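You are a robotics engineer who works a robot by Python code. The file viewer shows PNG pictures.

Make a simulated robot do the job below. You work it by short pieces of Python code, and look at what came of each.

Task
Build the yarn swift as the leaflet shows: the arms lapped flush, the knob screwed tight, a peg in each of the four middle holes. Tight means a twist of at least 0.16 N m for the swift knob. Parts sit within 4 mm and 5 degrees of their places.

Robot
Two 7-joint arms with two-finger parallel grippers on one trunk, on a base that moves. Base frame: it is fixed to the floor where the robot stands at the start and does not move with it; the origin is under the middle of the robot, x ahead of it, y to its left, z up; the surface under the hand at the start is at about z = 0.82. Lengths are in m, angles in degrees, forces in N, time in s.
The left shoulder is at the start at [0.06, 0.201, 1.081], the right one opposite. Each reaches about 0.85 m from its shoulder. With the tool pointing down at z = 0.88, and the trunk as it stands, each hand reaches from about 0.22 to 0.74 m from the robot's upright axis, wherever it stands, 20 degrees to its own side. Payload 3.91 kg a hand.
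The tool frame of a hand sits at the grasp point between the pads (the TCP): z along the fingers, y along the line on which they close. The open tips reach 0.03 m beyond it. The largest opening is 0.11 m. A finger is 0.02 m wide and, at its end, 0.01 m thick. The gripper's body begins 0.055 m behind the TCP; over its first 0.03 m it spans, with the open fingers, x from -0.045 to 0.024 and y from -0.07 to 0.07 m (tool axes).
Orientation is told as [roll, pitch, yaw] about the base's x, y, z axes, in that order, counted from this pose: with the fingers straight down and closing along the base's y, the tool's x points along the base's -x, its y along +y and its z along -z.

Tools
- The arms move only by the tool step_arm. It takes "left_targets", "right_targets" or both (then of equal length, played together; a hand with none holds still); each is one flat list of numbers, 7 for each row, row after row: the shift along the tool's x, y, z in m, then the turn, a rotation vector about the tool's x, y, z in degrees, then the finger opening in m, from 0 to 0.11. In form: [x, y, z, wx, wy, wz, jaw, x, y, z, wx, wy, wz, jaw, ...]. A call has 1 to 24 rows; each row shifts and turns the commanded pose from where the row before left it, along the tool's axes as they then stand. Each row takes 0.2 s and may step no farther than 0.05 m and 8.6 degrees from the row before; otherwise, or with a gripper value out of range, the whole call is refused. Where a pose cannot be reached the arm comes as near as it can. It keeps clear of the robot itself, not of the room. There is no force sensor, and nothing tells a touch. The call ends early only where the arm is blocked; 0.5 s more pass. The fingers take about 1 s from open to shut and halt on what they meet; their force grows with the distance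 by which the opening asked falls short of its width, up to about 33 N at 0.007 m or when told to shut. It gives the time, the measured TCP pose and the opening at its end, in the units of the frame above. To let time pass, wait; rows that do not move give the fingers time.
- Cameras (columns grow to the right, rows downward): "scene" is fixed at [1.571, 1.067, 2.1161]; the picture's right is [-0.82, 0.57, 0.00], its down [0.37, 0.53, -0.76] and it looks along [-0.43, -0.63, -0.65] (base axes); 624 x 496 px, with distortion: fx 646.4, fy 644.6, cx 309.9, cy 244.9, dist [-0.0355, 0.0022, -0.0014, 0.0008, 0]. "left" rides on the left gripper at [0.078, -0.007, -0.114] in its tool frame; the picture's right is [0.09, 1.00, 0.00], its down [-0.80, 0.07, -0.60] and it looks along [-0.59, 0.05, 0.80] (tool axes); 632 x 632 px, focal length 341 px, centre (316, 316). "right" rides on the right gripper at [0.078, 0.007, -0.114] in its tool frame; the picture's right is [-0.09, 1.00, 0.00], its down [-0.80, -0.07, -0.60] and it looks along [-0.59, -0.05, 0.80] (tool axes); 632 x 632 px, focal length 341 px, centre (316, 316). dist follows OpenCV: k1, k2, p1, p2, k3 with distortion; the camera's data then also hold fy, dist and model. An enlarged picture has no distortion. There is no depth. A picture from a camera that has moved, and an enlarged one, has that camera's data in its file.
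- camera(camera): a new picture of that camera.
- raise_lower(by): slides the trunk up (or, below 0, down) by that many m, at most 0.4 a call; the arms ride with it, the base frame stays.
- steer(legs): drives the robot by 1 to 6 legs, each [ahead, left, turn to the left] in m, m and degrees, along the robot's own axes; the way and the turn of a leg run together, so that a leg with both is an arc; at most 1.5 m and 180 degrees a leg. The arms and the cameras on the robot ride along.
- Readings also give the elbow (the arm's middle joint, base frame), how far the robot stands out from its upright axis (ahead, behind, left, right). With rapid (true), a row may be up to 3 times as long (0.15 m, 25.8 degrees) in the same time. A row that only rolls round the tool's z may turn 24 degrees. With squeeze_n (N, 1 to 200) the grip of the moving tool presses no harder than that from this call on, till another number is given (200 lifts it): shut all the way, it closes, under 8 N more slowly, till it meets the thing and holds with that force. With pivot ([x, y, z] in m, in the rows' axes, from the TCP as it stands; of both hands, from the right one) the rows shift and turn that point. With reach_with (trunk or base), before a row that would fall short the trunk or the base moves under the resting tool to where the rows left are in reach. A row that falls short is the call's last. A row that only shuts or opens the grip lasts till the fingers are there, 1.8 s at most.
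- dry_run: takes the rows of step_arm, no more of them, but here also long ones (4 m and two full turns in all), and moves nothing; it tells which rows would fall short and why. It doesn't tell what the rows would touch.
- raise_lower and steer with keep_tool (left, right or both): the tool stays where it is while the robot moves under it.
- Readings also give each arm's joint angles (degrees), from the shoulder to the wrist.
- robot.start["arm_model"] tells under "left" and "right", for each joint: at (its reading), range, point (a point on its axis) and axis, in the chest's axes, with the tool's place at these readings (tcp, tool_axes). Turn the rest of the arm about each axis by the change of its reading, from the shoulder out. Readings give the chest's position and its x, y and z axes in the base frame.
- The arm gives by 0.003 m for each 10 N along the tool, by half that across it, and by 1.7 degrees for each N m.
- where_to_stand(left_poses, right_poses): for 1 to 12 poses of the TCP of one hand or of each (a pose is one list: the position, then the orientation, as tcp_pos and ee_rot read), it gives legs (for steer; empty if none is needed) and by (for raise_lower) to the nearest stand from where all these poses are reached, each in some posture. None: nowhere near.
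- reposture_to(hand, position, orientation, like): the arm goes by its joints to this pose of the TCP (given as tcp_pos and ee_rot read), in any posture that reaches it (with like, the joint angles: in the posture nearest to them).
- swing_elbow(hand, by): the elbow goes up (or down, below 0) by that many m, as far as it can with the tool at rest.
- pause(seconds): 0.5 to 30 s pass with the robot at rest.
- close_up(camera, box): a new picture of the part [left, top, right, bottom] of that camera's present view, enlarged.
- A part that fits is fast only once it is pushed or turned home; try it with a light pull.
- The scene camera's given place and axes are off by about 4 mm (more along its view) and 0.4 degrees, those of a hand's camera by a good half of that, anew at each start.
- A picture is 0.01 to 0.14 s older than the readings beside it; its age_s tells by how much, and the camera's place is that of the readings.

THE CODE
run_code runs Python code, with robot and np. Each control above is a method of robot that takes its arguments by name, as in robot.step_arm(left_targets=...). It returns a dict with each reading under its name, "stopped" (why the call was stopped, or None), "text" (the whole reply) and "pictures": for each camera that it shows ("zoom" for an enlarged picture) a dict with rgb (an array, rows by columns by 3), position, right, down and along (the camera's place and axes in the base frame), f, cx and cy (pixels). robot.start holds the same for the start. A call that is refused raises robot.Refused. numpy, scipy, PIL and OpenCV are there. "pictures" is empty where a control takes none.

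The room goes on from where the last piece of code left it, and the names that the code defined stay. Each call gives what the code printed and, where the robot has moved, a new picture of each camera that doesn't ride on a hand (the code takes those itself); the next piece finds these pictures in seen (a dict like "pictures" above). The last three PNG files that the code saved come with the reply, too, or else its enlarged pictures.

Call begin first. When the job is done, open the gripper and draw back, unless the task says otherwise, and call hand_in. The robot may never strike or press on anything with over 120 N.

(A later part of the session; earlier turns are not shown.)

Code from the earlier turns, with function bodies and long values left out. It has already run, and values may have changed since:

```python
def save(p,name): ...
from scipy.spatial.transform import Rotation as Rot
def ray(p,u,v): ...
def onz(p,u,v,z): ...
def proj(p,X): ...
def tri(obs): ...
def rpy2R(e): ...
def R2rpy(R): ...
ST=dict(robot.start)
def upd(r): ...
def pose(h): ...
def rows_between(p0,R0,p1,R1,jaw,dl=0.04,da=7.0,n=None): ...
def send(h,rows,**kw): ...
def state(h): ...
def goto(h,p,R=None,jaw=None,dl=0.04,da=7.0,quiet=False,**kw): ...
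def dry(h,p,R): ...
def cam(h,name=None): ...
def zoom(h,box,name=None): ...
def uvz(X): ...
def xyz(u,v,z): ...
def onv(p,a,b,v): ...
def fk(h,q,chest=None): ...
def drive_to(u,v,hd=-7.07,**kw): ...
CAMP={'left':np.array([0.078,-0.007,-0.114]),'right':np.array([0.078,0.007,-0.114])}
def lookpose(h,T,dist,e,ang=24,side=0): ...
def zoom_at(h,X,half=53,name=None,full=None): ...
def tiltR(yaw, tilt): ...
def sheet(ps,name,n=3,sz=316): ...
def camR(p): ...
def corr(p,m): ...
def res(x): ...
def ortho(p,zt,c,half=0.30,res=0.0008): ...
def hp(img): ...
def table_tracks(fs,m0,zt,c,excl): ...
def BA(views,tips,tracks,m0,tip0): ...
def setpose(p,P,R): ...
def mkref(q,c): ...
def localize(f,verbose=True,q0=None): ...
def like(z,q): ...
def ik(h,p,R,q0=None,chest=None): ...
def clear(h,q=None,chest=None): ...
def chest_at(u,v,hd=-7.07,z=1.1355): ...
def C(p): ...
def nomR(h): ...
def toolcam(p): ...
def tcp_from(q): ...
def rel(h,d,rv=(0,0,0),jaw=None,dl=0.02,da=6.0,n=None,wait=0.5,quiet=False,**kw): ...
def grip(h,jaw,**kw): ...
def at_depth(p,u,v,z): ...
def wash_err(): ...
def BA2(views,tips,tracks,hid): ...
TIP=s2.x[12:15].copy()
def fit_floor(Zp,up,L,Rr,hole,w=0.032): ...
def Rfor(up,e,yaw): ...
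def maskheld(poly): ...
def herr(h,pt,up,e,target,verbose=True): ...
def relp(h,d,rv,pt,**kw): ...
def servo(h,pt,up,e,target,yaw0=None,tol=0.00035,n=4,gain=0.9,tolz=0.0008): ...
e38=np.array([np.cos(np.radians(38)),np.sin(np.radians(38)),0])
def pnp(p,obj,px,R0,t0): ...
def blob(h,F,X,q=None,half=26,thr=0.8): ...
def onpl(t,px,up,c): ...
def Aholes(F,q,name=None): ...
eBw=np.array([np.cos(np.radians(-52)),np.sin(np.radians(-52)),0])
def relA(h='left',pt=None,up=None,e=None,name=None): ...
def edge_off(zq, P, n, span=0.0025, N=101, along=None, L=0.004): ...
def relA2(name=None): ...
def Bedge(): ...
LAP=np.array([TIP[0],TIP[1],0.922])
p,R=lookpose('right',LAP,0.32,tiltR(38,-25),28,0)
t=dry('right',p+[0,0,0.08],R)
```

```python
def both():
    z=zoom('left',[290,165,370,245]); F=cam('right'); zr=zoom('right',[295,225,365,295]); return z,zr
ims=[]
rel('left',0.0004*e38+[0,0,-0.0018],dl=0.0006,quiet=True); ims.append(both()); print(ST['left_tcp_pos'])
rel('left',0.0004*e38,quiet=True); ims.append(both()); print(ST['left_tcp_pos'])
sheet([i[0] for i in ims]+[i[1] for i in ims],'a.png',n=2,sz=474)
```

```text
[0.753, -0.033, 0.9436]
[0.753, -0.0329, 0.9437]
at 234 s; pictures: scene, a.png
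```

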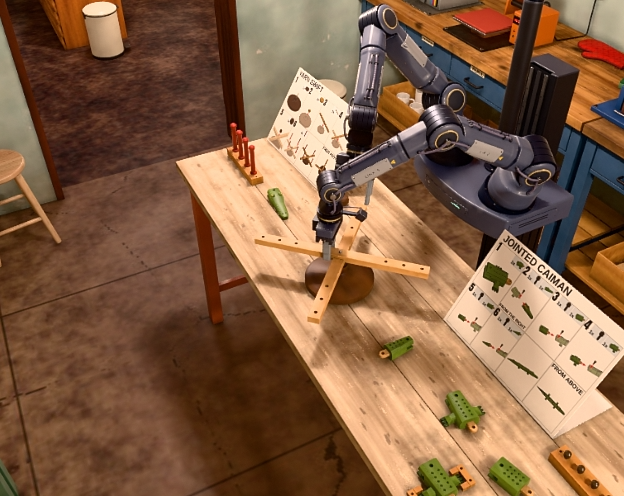

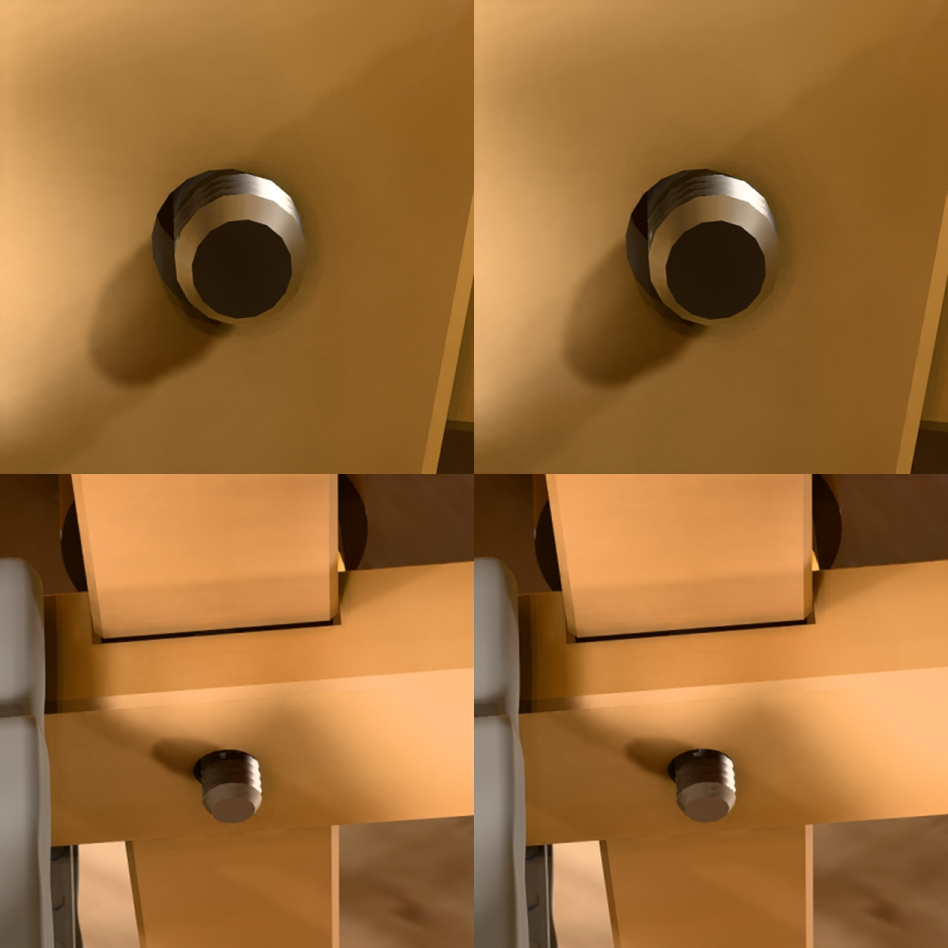

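```python
ims=[]
for i in range(3):
    rel('left',0.0003*e38-0.0001*eBw,quiet=True); ims.append(both()); print(ST['left_tcp_pos'])
sheet([i[0] for i in ims]+[i[1] for i in ims],'a.png',n=3,sz=400)
```

```text
[0.7529, -0.0329, 0.9437]
[0.7531, -0.0329, 0.9436]
[0.7531, -0.0329, 0.9436]
at 236 s; pictures: scene, a.png
```

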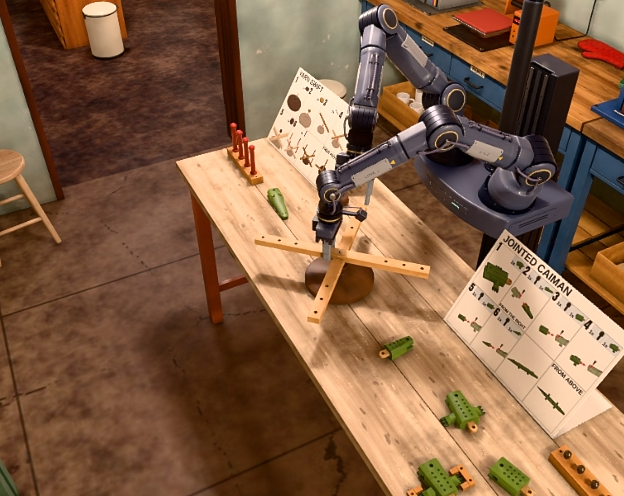

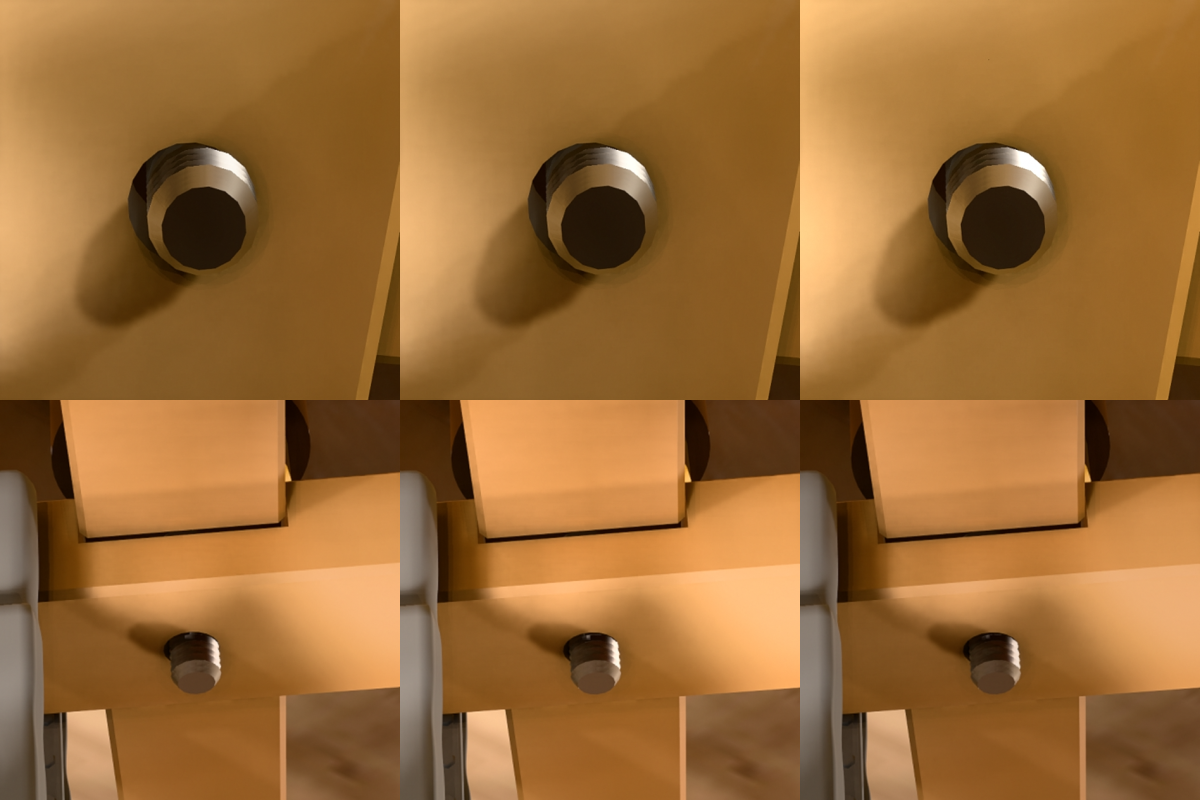

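```python
ims=[]
for i in range(3):
    rel('left',[0,0,0.0006],quiet=True); ims.append(both()); print(ST['left_tcp_pos'])
sheet([i[0] for i in ims]+[i[1] for i in ims],'a.png',n=3,sz=400)
```

```text
[0.7531, -0.0328, 0.9436]
[0.7531, -0.0328, 0.9436]
[0.7531, -0.0327, 0.9437]
at 239 s; pictures: scene, a.png
```

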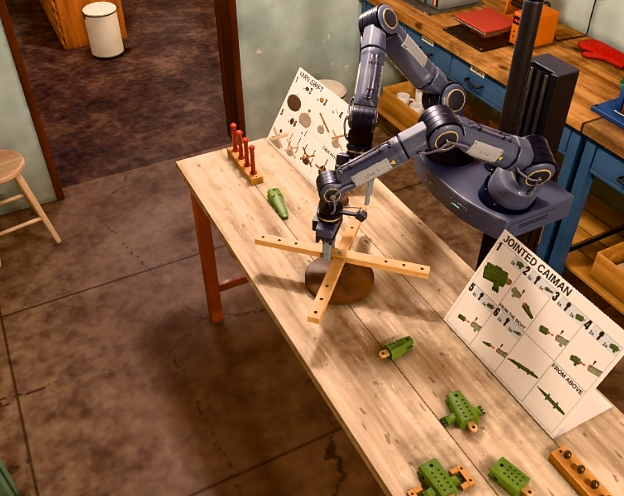

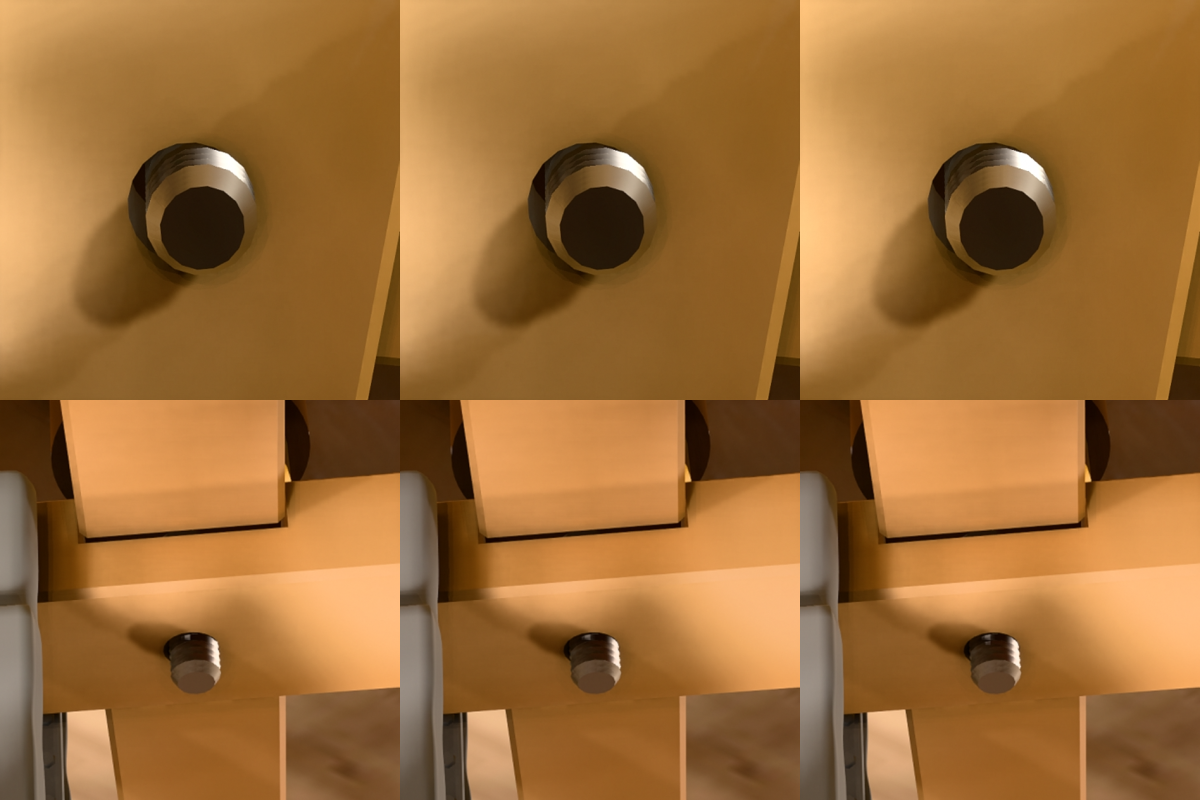

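```python
ims=[]
for i in range(3):
    rel('left',0.0003*e38-0.0001*eBw,quiet=True); ims.append(both()); print(ST['left_tcp_pos'])
    if ST['left_tcp_pos'][2]<0.9425: break
sheet([i[0] for i in ims]+[i[1] for i in ims],'a.png',n=len(ims),sz=400)
```

```text
[0.7531, -0.0327, 0.9437]
[0.7527, -0.0323, 0.9414]
at 240 s; pictures: scene, a.png
```

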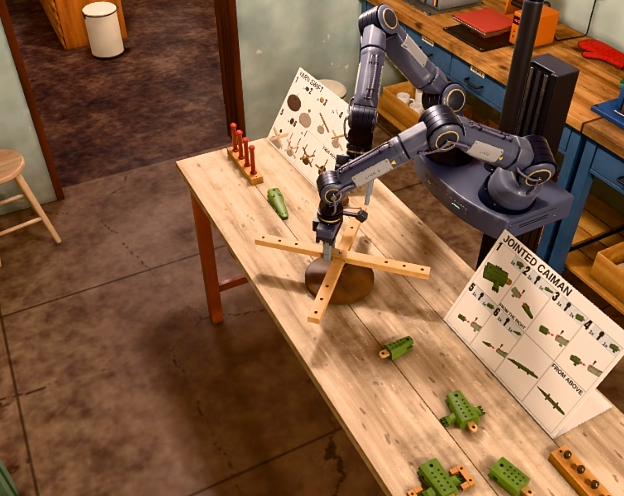

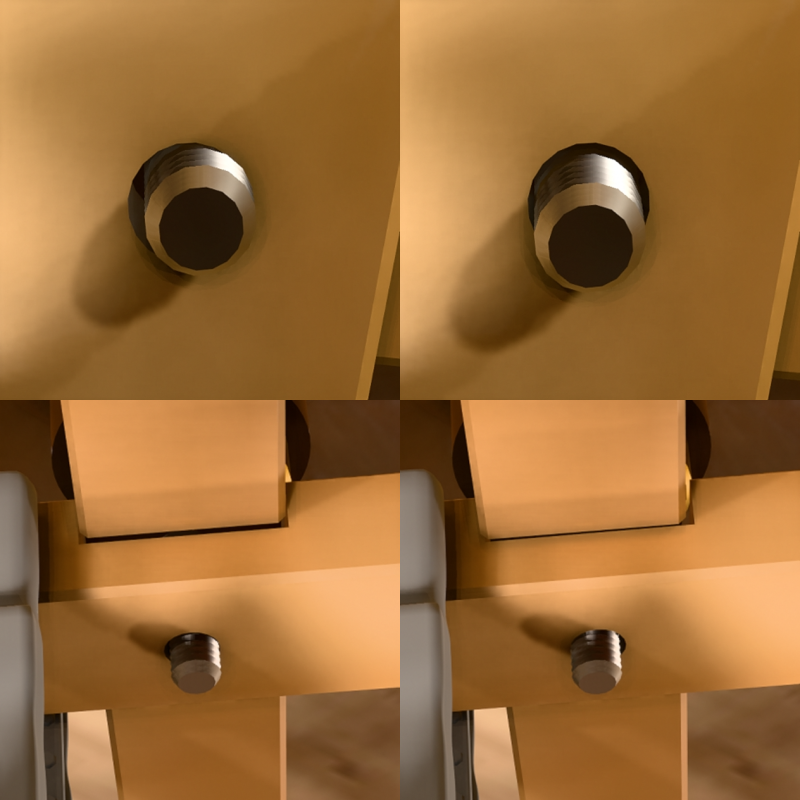

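```python
rel('left',[0,0,-0.0006],quiet=True)
zoom('right',[297,228,355,286],'b.png')
ims=[]
for i in range(4):
    rel('left',0.0004*eBw-0.00015*e38,quiet=True); ims.append(both()); print(ST['left_tcp_pos'])
sheet([i[0] for i in ims]+[i[1] for i in ims],'a.png',n=len(ims),sz=360)
```

```text
[0.7529, -0.0322, 0.9413]
[0.753, -0.0322, 0.9413]
[0.7531, -0.0322, 0.9413]
[0.7554, -0.0317, 0.9412]
at 245 s; pictures: scene, b.png, a.png
```

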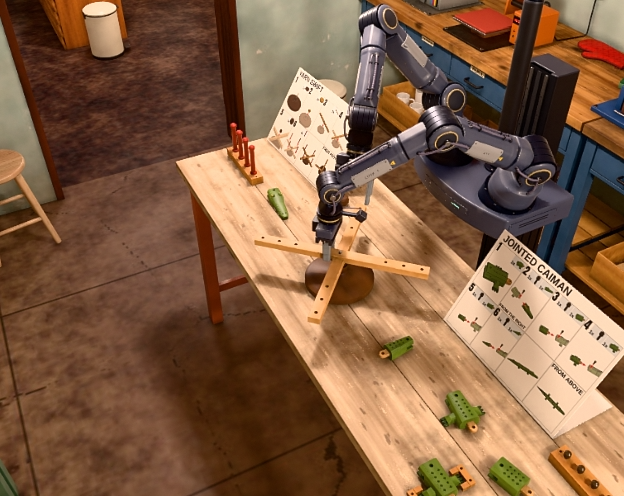

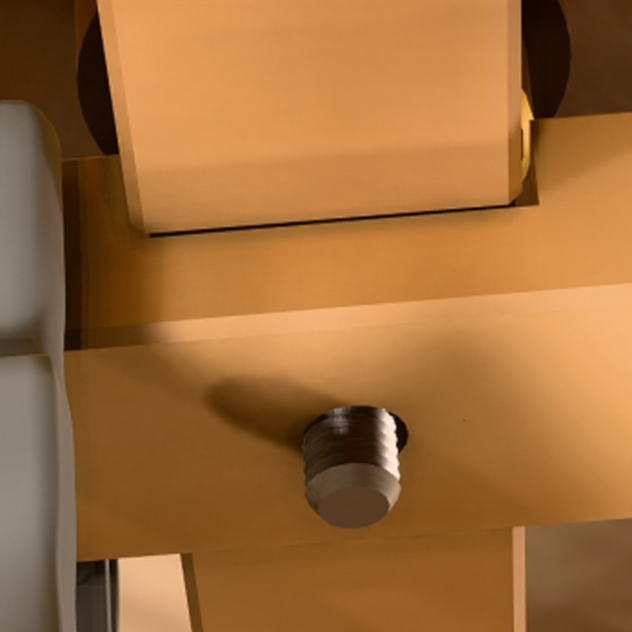

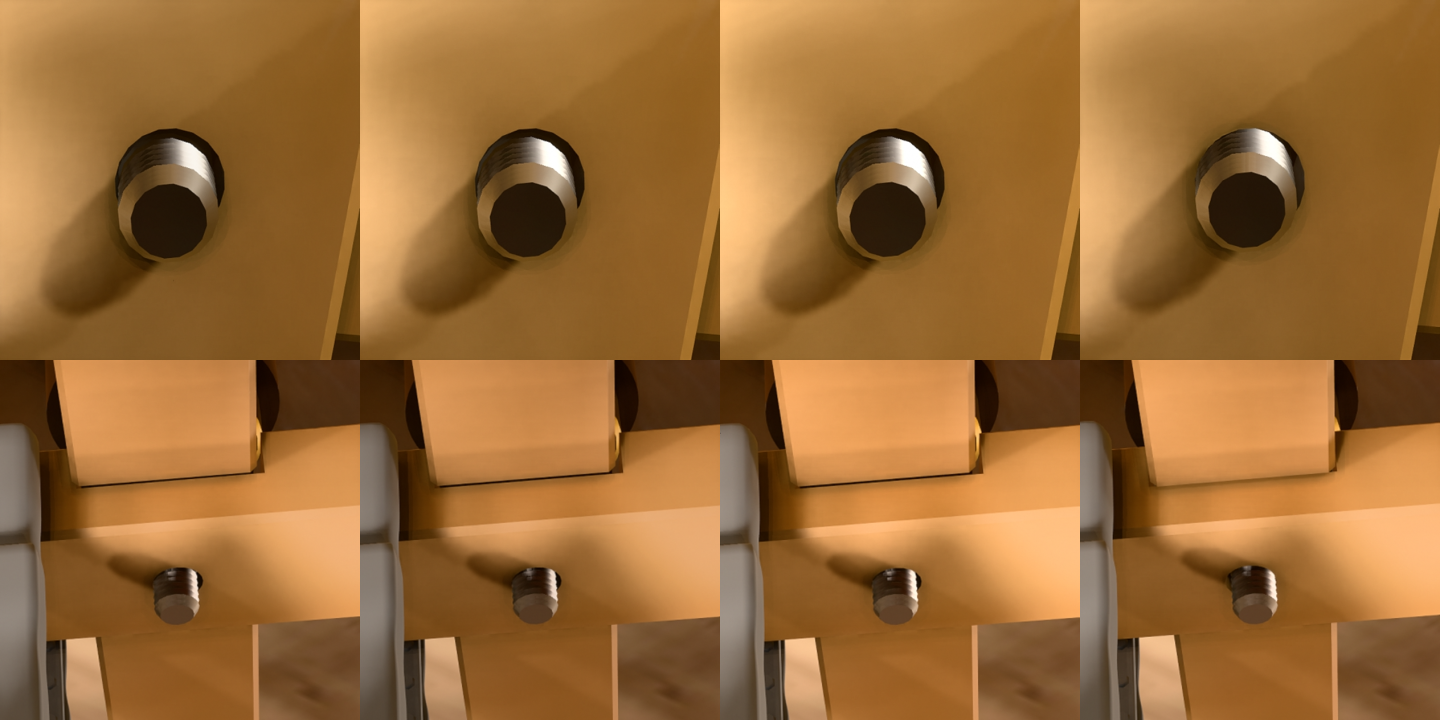

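```python
a=zoom('right',[297,228,355,286])
rel('left',[0,0,-0.003],dl=0.001); b=zoom('right',[297,228,355,286]); z,o=Bedge(); print(o)
sheet([a,b,z],'a.png',n=3,sz=450)
```

```text
left [ 0.7547 -0.0329  0.9399] [  0.1  -0.3 -52. ] open 0.0317 q [-18.2, 67.6, -10.0, 57.6, -11.7, 60.2, -24.6] elbow [0.5094, 0.0928, 1.3005] t 246.2
[-0.94 -0.11]
at 246 s; pictures: scene, a.png
```

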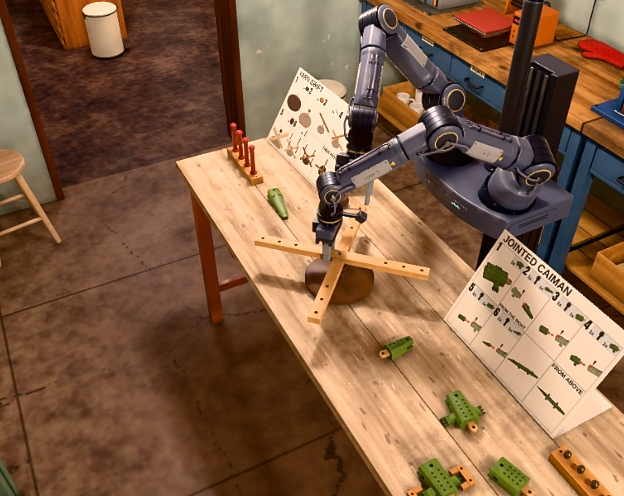

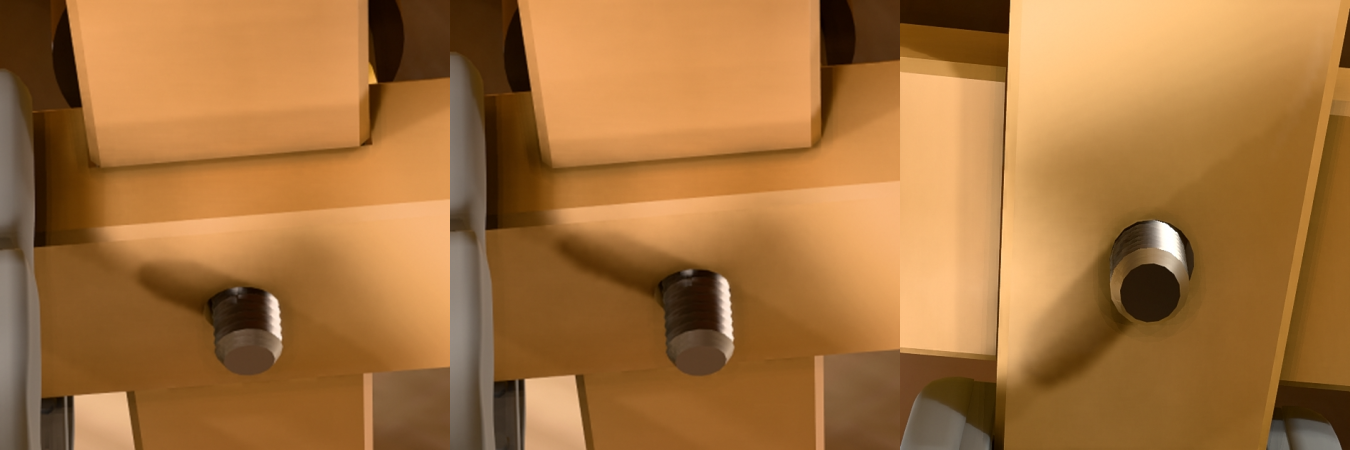

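```python
rel('left',-0.0004*eBw-0.0004*e38+[0,0,-0.0035],dl=0.001); a=zoom('right',[297,222,355,280])
rel('left',[0,0,-0.003],dl=0.001); b=zoom('right',[297,222,355,280]); z,o=Bedge(); print(o)
sheet([a,b,z],'a.png',n=3,sz=450)
```

```text
left [ 0.7546 -0.0322  0.9356] [  0.1  -0.3 -52. ] open 0.0317 q [-18.1, 68.0, -10.0, 57.6, -11.7, 59.7, -24.6] elbow [0.5104, 0.095, 1.2968] t 247.7
left [ 0.7536 -0.0332  0.9312] [  0.2  -0.2 -52. ] open 0.0317 q [-18.1, 68.3, -10.0, 57.6, -11.8, 59.5, -24.5] elbow [0.5114, 0.0928, 1.2948] t 249.2
[ 0.04 -0.11]
at 249 s; pictures: scene, a.png
```

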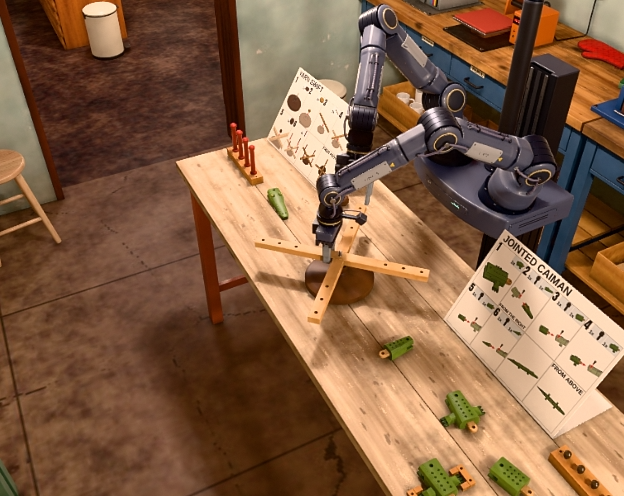

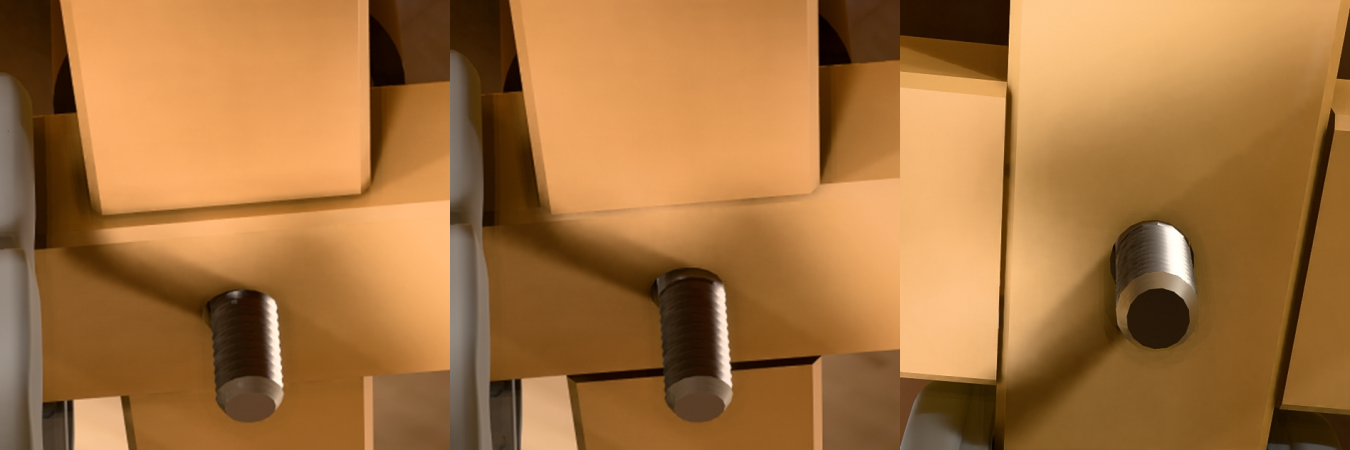

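```python
grip('left',0.06)
rel('left',[0,0,0.10],dl=0.02)
b=zoom('right',[297,222,355,280],'a.png')
F=cam('left','b.png'); q=localize(F); Z=zoom_at('left',LAP,half=55,name='c.png',full=F); print(proj(like(Z,q),TIP)); cA,yA=Aholes(F,q)
```

```text
left [ 0.7544 -0.0316  0.9321] [  0.   -0.1 -52.1] open 0.0597 q [-18.0, 68.4, -10.0, 57.5, -11.7, 59.6, -24.6] elbow [0.5122, 0.0947, 1.2962] t 250.7
left [ 0.7521 -0.0314  1.0323] [  0.   -0.1 -52. ] open 0.0597 q [-20.9, 59.9, -9.6, 55.4, -11.7, 70.7, -24.8] elbow [0.4868, 0.1038, 1.3414] t 252.6
loc n 69 d mm [ 0.3168 -0.1333  1.105 ] deg [ 0.0196 -0.0916 -0.0489] rms 0.128
[333.2267 314.0227]
A: len 0.2609 yaw 37.95 centre-tip mm [ 0.54 -0.06]
at 253 s; pictures: scene, a.png, b.png, c.png
```

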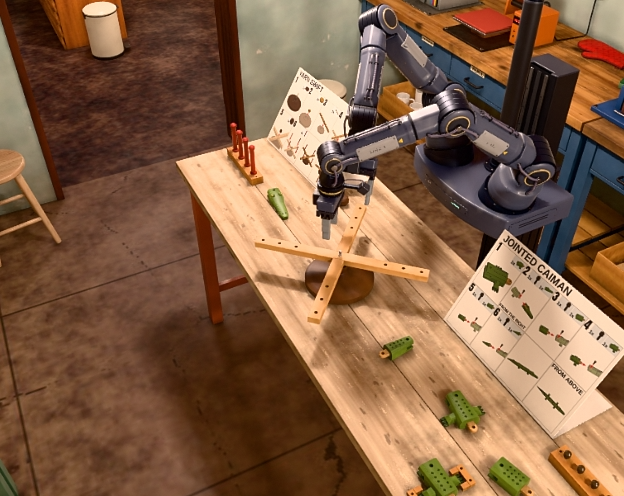

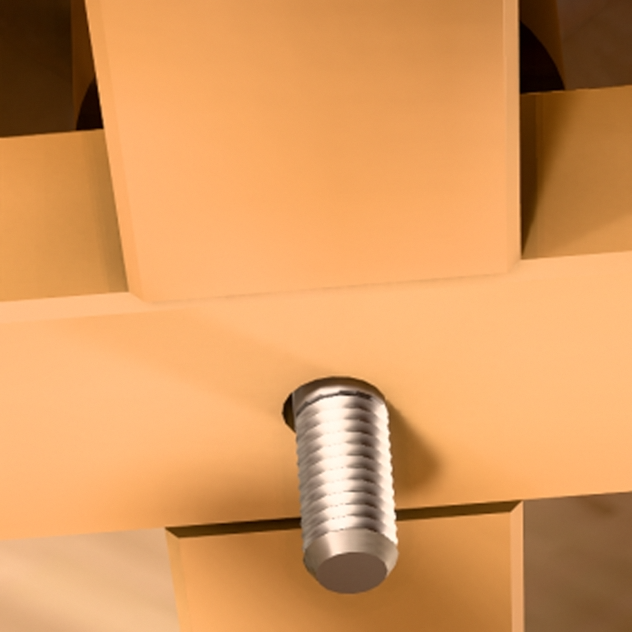

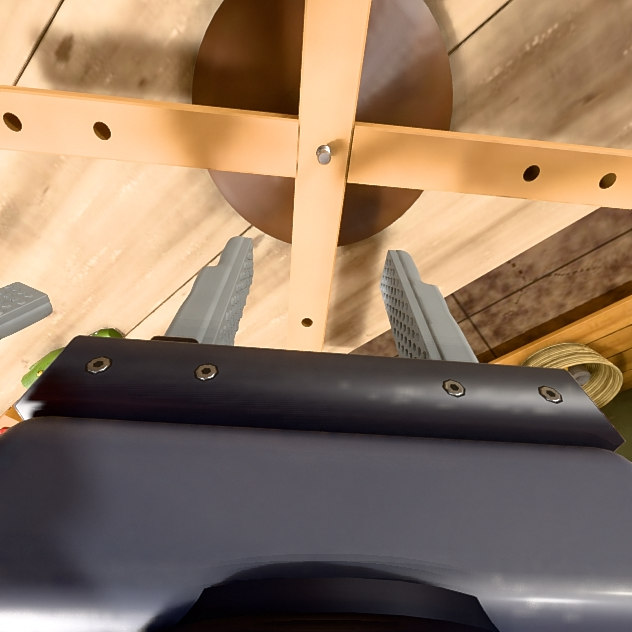

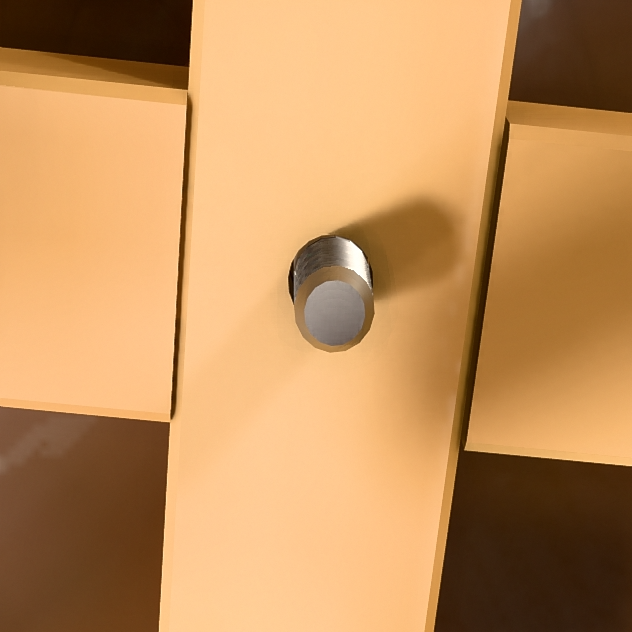

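```python
goto('left',xyz(0.58,0.25,1.22),tiltR(-30,0),jaw=0.08)
KN=np.array([0.4926,-0.3005,0.845]); RK=tiltR(-97,0)
for z in (1.0,0.86):
    qq,e=ik('right',np.array([KN[0],KN[1],z]),RK,[10,20,10,110,-20,50,100]); print(qq.round(0),round(e,2),clear('right',qq))
goto('right',xyz(0.57,-0.12,1.12),tiltR(-20,0),jaw=0.07)
t=dry('right',[KN[0]+0.01,KN[1]+0.02,1.0],RK); print(t)
if t.startswith('every'):
    goto('right',[KN[0]+0.01,KN[1]+0.04,1.05],RK)
    goto('right',[KN[0]+0.01,KN[1]+0.03,0.97],RK,dl=0.02); upd(robot.pause(seconds=0.5)); print(clear('right'))
    FK=cam('right','a.png'); ZK1=zoom_at('right',KN,name='b.png',full=FK)
ZKs=zoom('scene',[300,160,384,243],'c.png')
```

```text
left [0.6058 0.1783 1.2203] [ -0.4  -0.3 -30.2] open 0.0797 q [-21.7, 13.3, -17.6, 86.2, -15.7, 82.7, -16.3] elbow [0.3044, 0.2551, 1.4665] t 254.7
[  6.  23.   4. 118. -32.  43. 112.] 0.0 [0.244 0.176 0.13 ]
[ -2.  47. -15. 117. -32.  17. 112.] 0.0 [0.208 0.119 0.132]
right [ 0.5508 -0.1899  1.1178] [  0.1   0.1 -19.9] open 0.0697 q [-6.2, 24.0, 17.5, 99.5, -27.4, 68.2, 48.2] elbow [0.2927, -0.3306, 1.4408] t 257.5
every row is in reach
right [ 0.5019 -0.2619  1.0514] [  0.2   0.2 -97.1] open 0.0697 q [-8.0, 18.7, -1.7, 115.0, -25.0, 51.3, 113.0] elbow [0.2651, -0.3291, 1.4544] t 260.3
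right [ 0.5005 -0.27    0.9695] [ -0.3  -0.1 -96.6] open 0.0697 q [-4.1, 29.6, -4.0, 118.1, -31.3, 37.0, 116.0] elbow [0.3238, -0.3307, 1.426] t 261.8
[0.24  0.178 0.154]
at 262 s; pictures: scene, a.png, b.png, c.png
```

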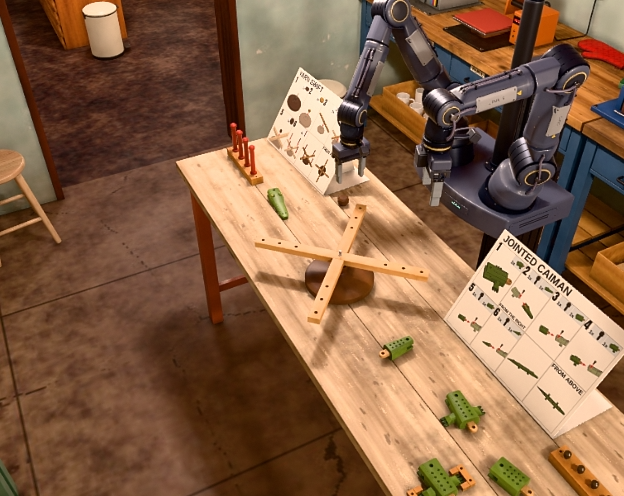

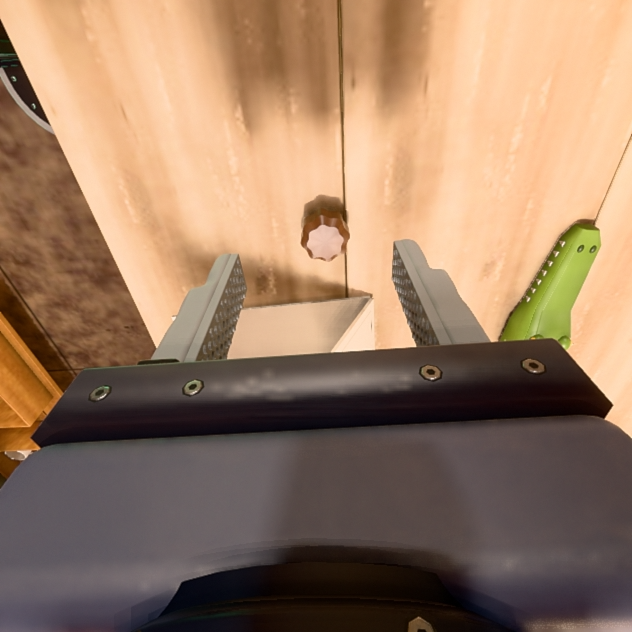

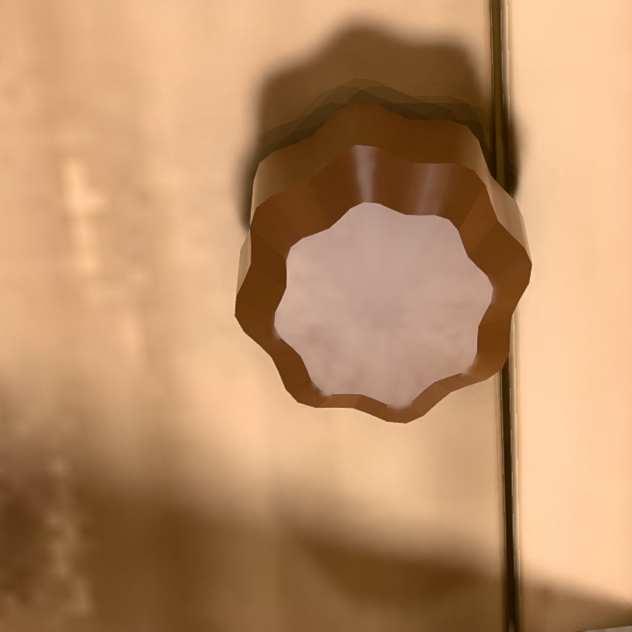

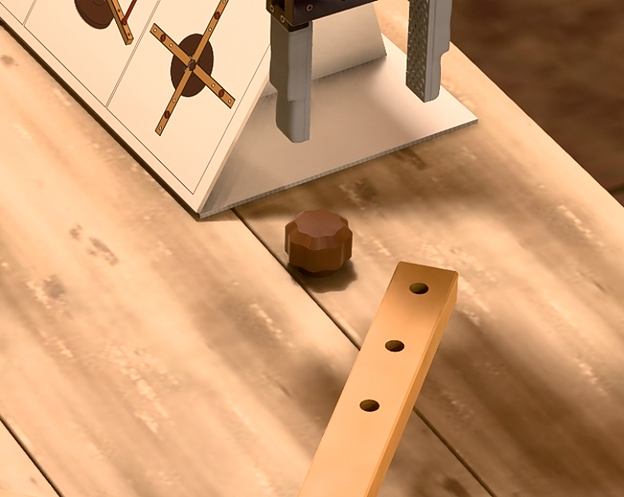

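```python
p,R=lookpose('right',KN,0.29,tiltR(-135,-12),30,0); print(p,uvz(p),uvz(p+R@CAMP['right']))
t=dry('right',p,R); print(t)
if t.startswith('every'):
    rel('right',[0.01,0.02,0.03],quiet=True,wait=0)
    goto('right',p,R,dl=0.02); upd(robot.pause(seconds=0.5)); print(clear('right'))
    FK2=cam('right','a.png'); ZK2=zoom_at('right',KN,half=40,name='b.png',full=FK2)
```

```text
[ 0.5542 -0.229   0.9652] [ 0.5781 -0.1591  0.9652] [ 0.6451 -0.0845  1.0605]
every row is in reach
right [ 0.5554 -0.2307  0.9636] [   0.1  -12.2 -135.1] open 0.0697 q [-19.9, 43.9, -12.8, 101.0, -24.3, 51.5, 156.6] elbow [0.3886, -0.2547, 1.402] t 264.7
[0.234 0.255 0.241]
at 265 s; pictures: scene, a.png, b.png
```

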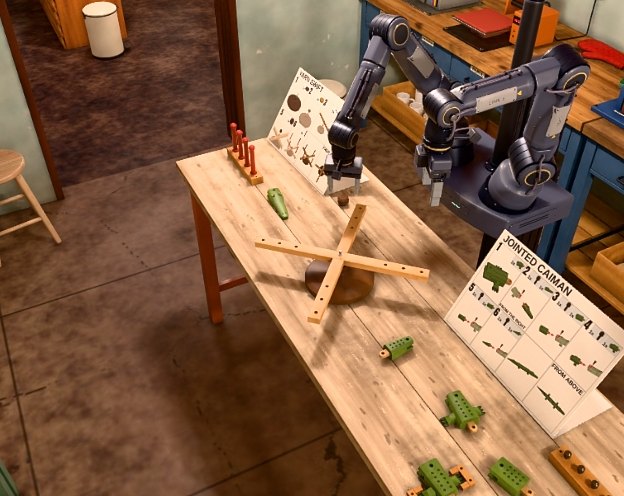

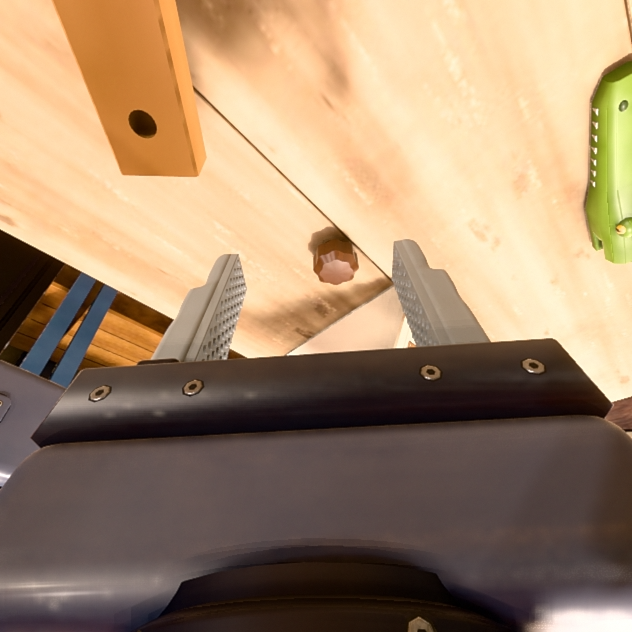

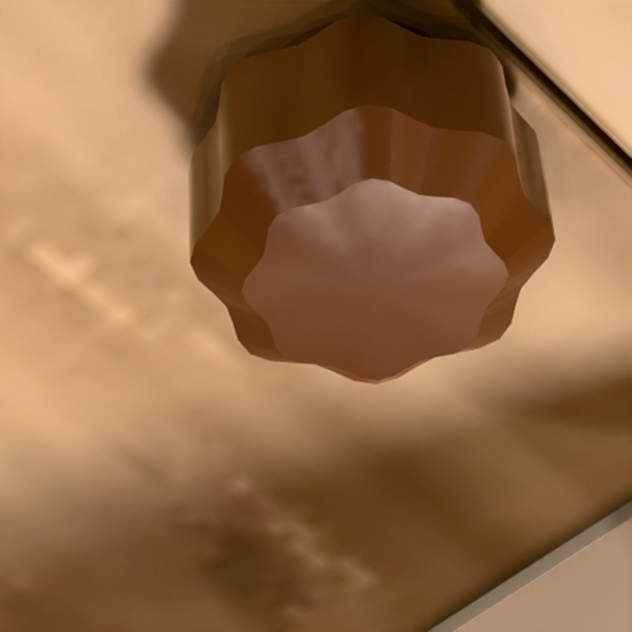

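```python
k1,k2=C(ZK1),C(ZK2)
Kt,r=tri([(k1,384,309),(k2,376,284)]); print(Kt,r)
for nm,k,pts in [('v1',k1,[(365,203),(450,220),(493,291),(275,323),(293,246)]),('v2',k2,[(375,179),(471,203),(508,277),(242,292),(276,214)])]:
    c=onz(k,*((384,309) if nm=='v1' else (376,284)),Kt[2])
    print(nm,[(round(np.linalg.norm(onz(k,*p,Kt[2])-c),4),round(np.degrees(np.arctan2(*(onz(k,*p,Kt[2])-c)[1::-1]))%45,1)) for p in pts])
# outer lobe radius and heights along the front lobe in view 2
c=onz(k2,376,284,Kt[2]); dr=onz(k2,375,179,Kt[2])-c; dr/=np.linalg.norm(dr)
for ro in (0.018,0.019,0.02):
    for px in [(371,105),(358,14)]:
        zs=np.linspace(0.81,0.86,501); e=[np.linalg.norm(proj(k2,np.r_[(c+ro*dr)[:2],z])-px) for z in zs]; print(ro,px,round(zs[np.argmin(e)],4),round(min(e),1))
print(np.linalg.norm(onz(k2,191,261,Kt[2]-0.005)-onz(k2,554,238,Kt[2]-0.005)))
```

```text
[ 0.5011 -0.3003  0.8495] [0.0001, 0.0001]
v1 [(np.float64(0.0138), np.float64(43.8)), (np.float64(0.0139), np.float64(44.4)), (np.float64(0.0136), np.float64(43.6)), (np.float64(0.0136), np.float64(41.3)), (np.float64(0.0138), np.float64(42.1))]
v2 [(np.float64(0.0138), np.float64(43.0)), (np.float64(0.0139), np.float64(44.4)), (np.float64(0.0136), np.float64(43.1)), (np.float64(0.0138), np.float64(43.6)), (np.float64(0.0141), np.float64(43.0))]
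0.018 (371, 105) 0.8432 0.2
0.018 (358, 14) 0.828 4.6
0.019 (371, 105) 0.8444 0.7
0.019 (358, 14) 0.8293 5.2
0.02 (371, 105) 0.8457 1.3
0.02 (358, 14) 0.8307 5.8
0.03779513596934515
at 265 s; pictures: none, as the robot has not moved
```

```python
RK=tiltR(-114.3,0)
goto('right',[0.52,-0.275,0.975],RK,jaw=0.06,dl=0.02,da=4)
goto('right',[Kt[0],Kt[1],0.90],RK,dl=0.015); upd(robot.pause(seconds=0.5)); print(clear('right'))
F=cam('right','a.png'); Z=zoom_at('right',Kt,half=55,name='b.png',full=F); print(proj(C(Z),Kt),tcp_from(C(F))[0])
zoom('scene',[290,110,410,230],'c.png')
```

```text
right [ 0.5212 -0.2759  0.9753] [   0.4    0.3 -114.5] open 0.0598 q [-6.3, 30.6, -7.4, 114.3, -27.2, 37.9, 129.2] elbow [0.3289, -0.3245, 1.4235] t 266.8
right [ 0.5    -0.3002  0.8994] [  -0.3   -0.4 -114.6] open 0.0598 q [-1.3, 40.2, -11.6, 116.8, -31.9, 24.6, 129.3] elbow [0.3786, -0.33, 1.3892] t 268.5
[0.222 0.134 0.138]
[323.408  304.5385] [ 0.4994 -0.3009  0.9001]
at 269 s; pictures: scene, a.png, b.png, c.png
```

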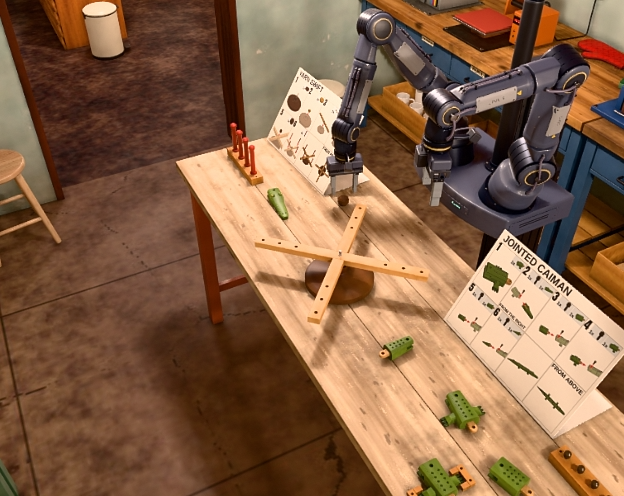

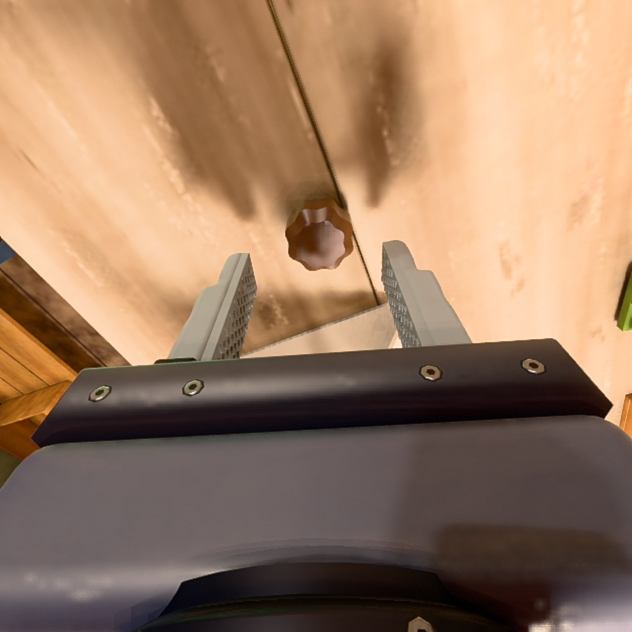

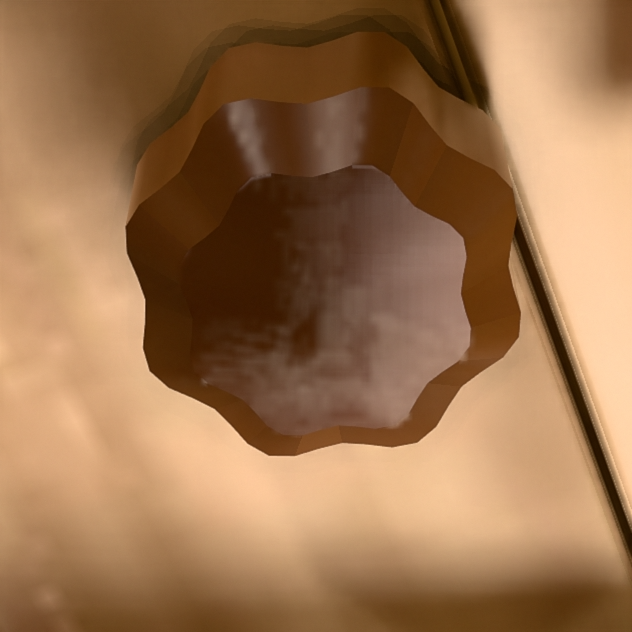

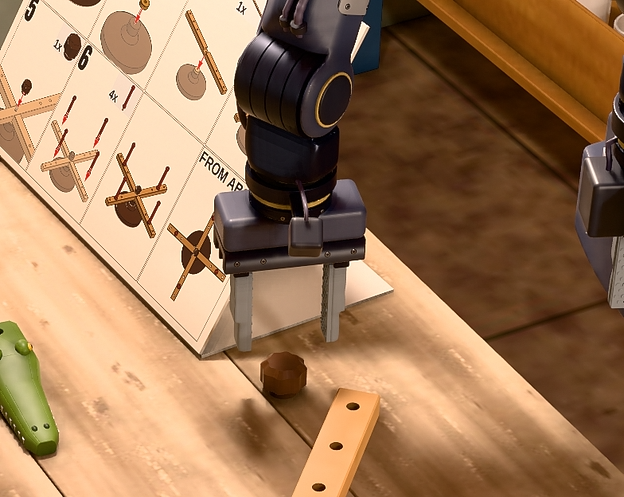

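```python
K2=onz(C(Z),329,315,0.850); T,R=tcp_from(C(F)); d=K2-T; d[2]=0.857-0.8998; print(d)
rel('right',d,rv=np.degrees(Rot.from_matrix(RK@R.T).as_rotvec()),dl=0.012); print(clear('right'))
F=cam('right'); Z=zoom('right',[255,245,385,375],'a.png'); T,R=tcp_from(C(F)); print(T,R2rpy(R),proj(C(Z),np.array([T[0],T[1],0.85])))
```

```text
[ 0.0017 -0.0003 -0.0428]
right [ 0.501  -0.3018  0.8564] [   0.     0.  -114.1] open 0.0598 q [-1.0, 47.9, -14.3, 115.3, -33.0, 17.2, 129.9] elbow [0.4113, -0.3252, 1.3612] t 270.7
[0.206 0.124 0.139]
[ 0.5005 -0.3013  0.8578] [  -0.0423   -0.017  -113.8786] [301.7636 227.0451]
at 271 s; pictures: scene, a.png
```

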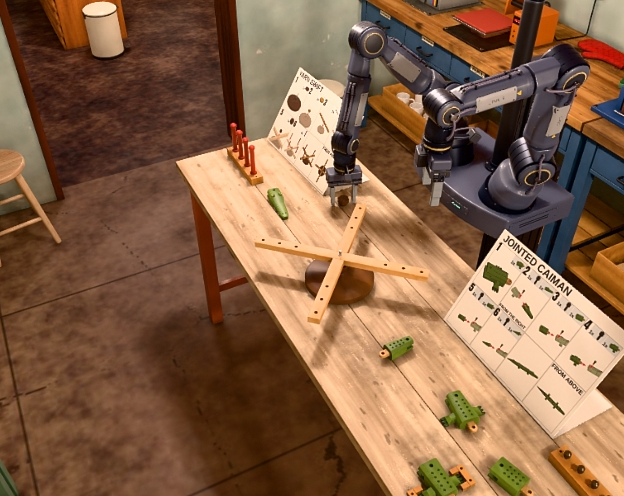

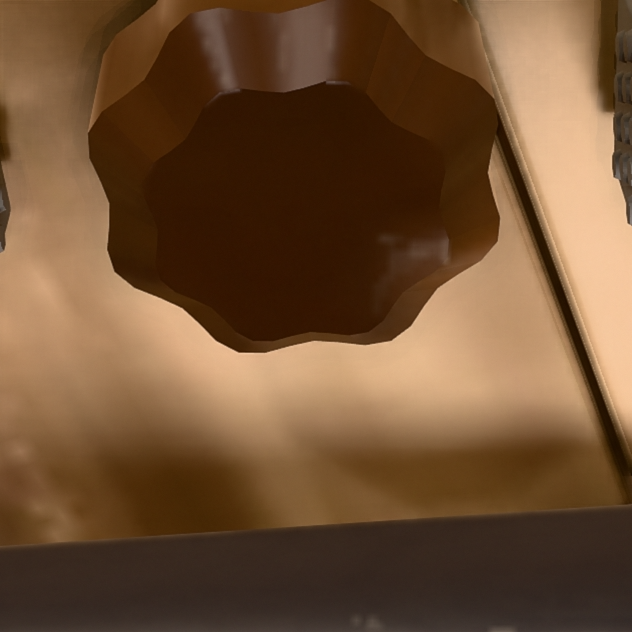

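```python
grip('right',0.0,squeeze_n=25)
FK0=cam('right'); ZK0=zoom('right',[255,225,385,355],'a.png')
rel('right',[0,0,0.02],dl=0.005); ZK=zoom('right',[255,225,385,355],'b.png')
if ST['right_opening']>0.03:
    rel('right',[0.005,0.01,0.13],dl=0.012,wait=0)
    goto('right',xyz(0.62,-0.08,1.02),tiltR(-60,0),dl=0.015,da=6)
    cam('right','c.png')
```

```text
right [ 0.5026 -0.3009  0.8565] [  -0.3   -0.2 -114. ] open 0.0344 q [-0.8, 47.9, -13.9, 114.9, -32.7, 18.0, 129.6] elbow [0.4087, -0.3257, 1.3597] t 272.7
right [ 0.5019 -0.3007  0.8779] [  -0.3   -0.2 -114. ] open 0.0344 q [-1.2, 44.2, -13.1, 115.9, -31.8, 20.9, 128.5] elbow [0.3945, -0.3282, 1.3765] t 274.6
right [ 0.5053 -0.2906  1.008 ] [  -0.2   -0.2 -113.9] open 0.0344 q [-5.5, 24.0, -6.9, 115.3, -25.5, 43.7, 124.9] elbow [0.2938, -0.3319, 1.4405] t 277.2
right [ 0.6067 -0.1541  1.0201] [  0.2  -0.1 -60.1] open 0.0344 q [-11.8, 41.6, 9.6, 93.6, -31.1, 56.1, 92.2] elbow [0.3812, -0.2904, 1.3962] t 279.9
at 280 s; pictures: scene, a.png, b.png, c.png
```

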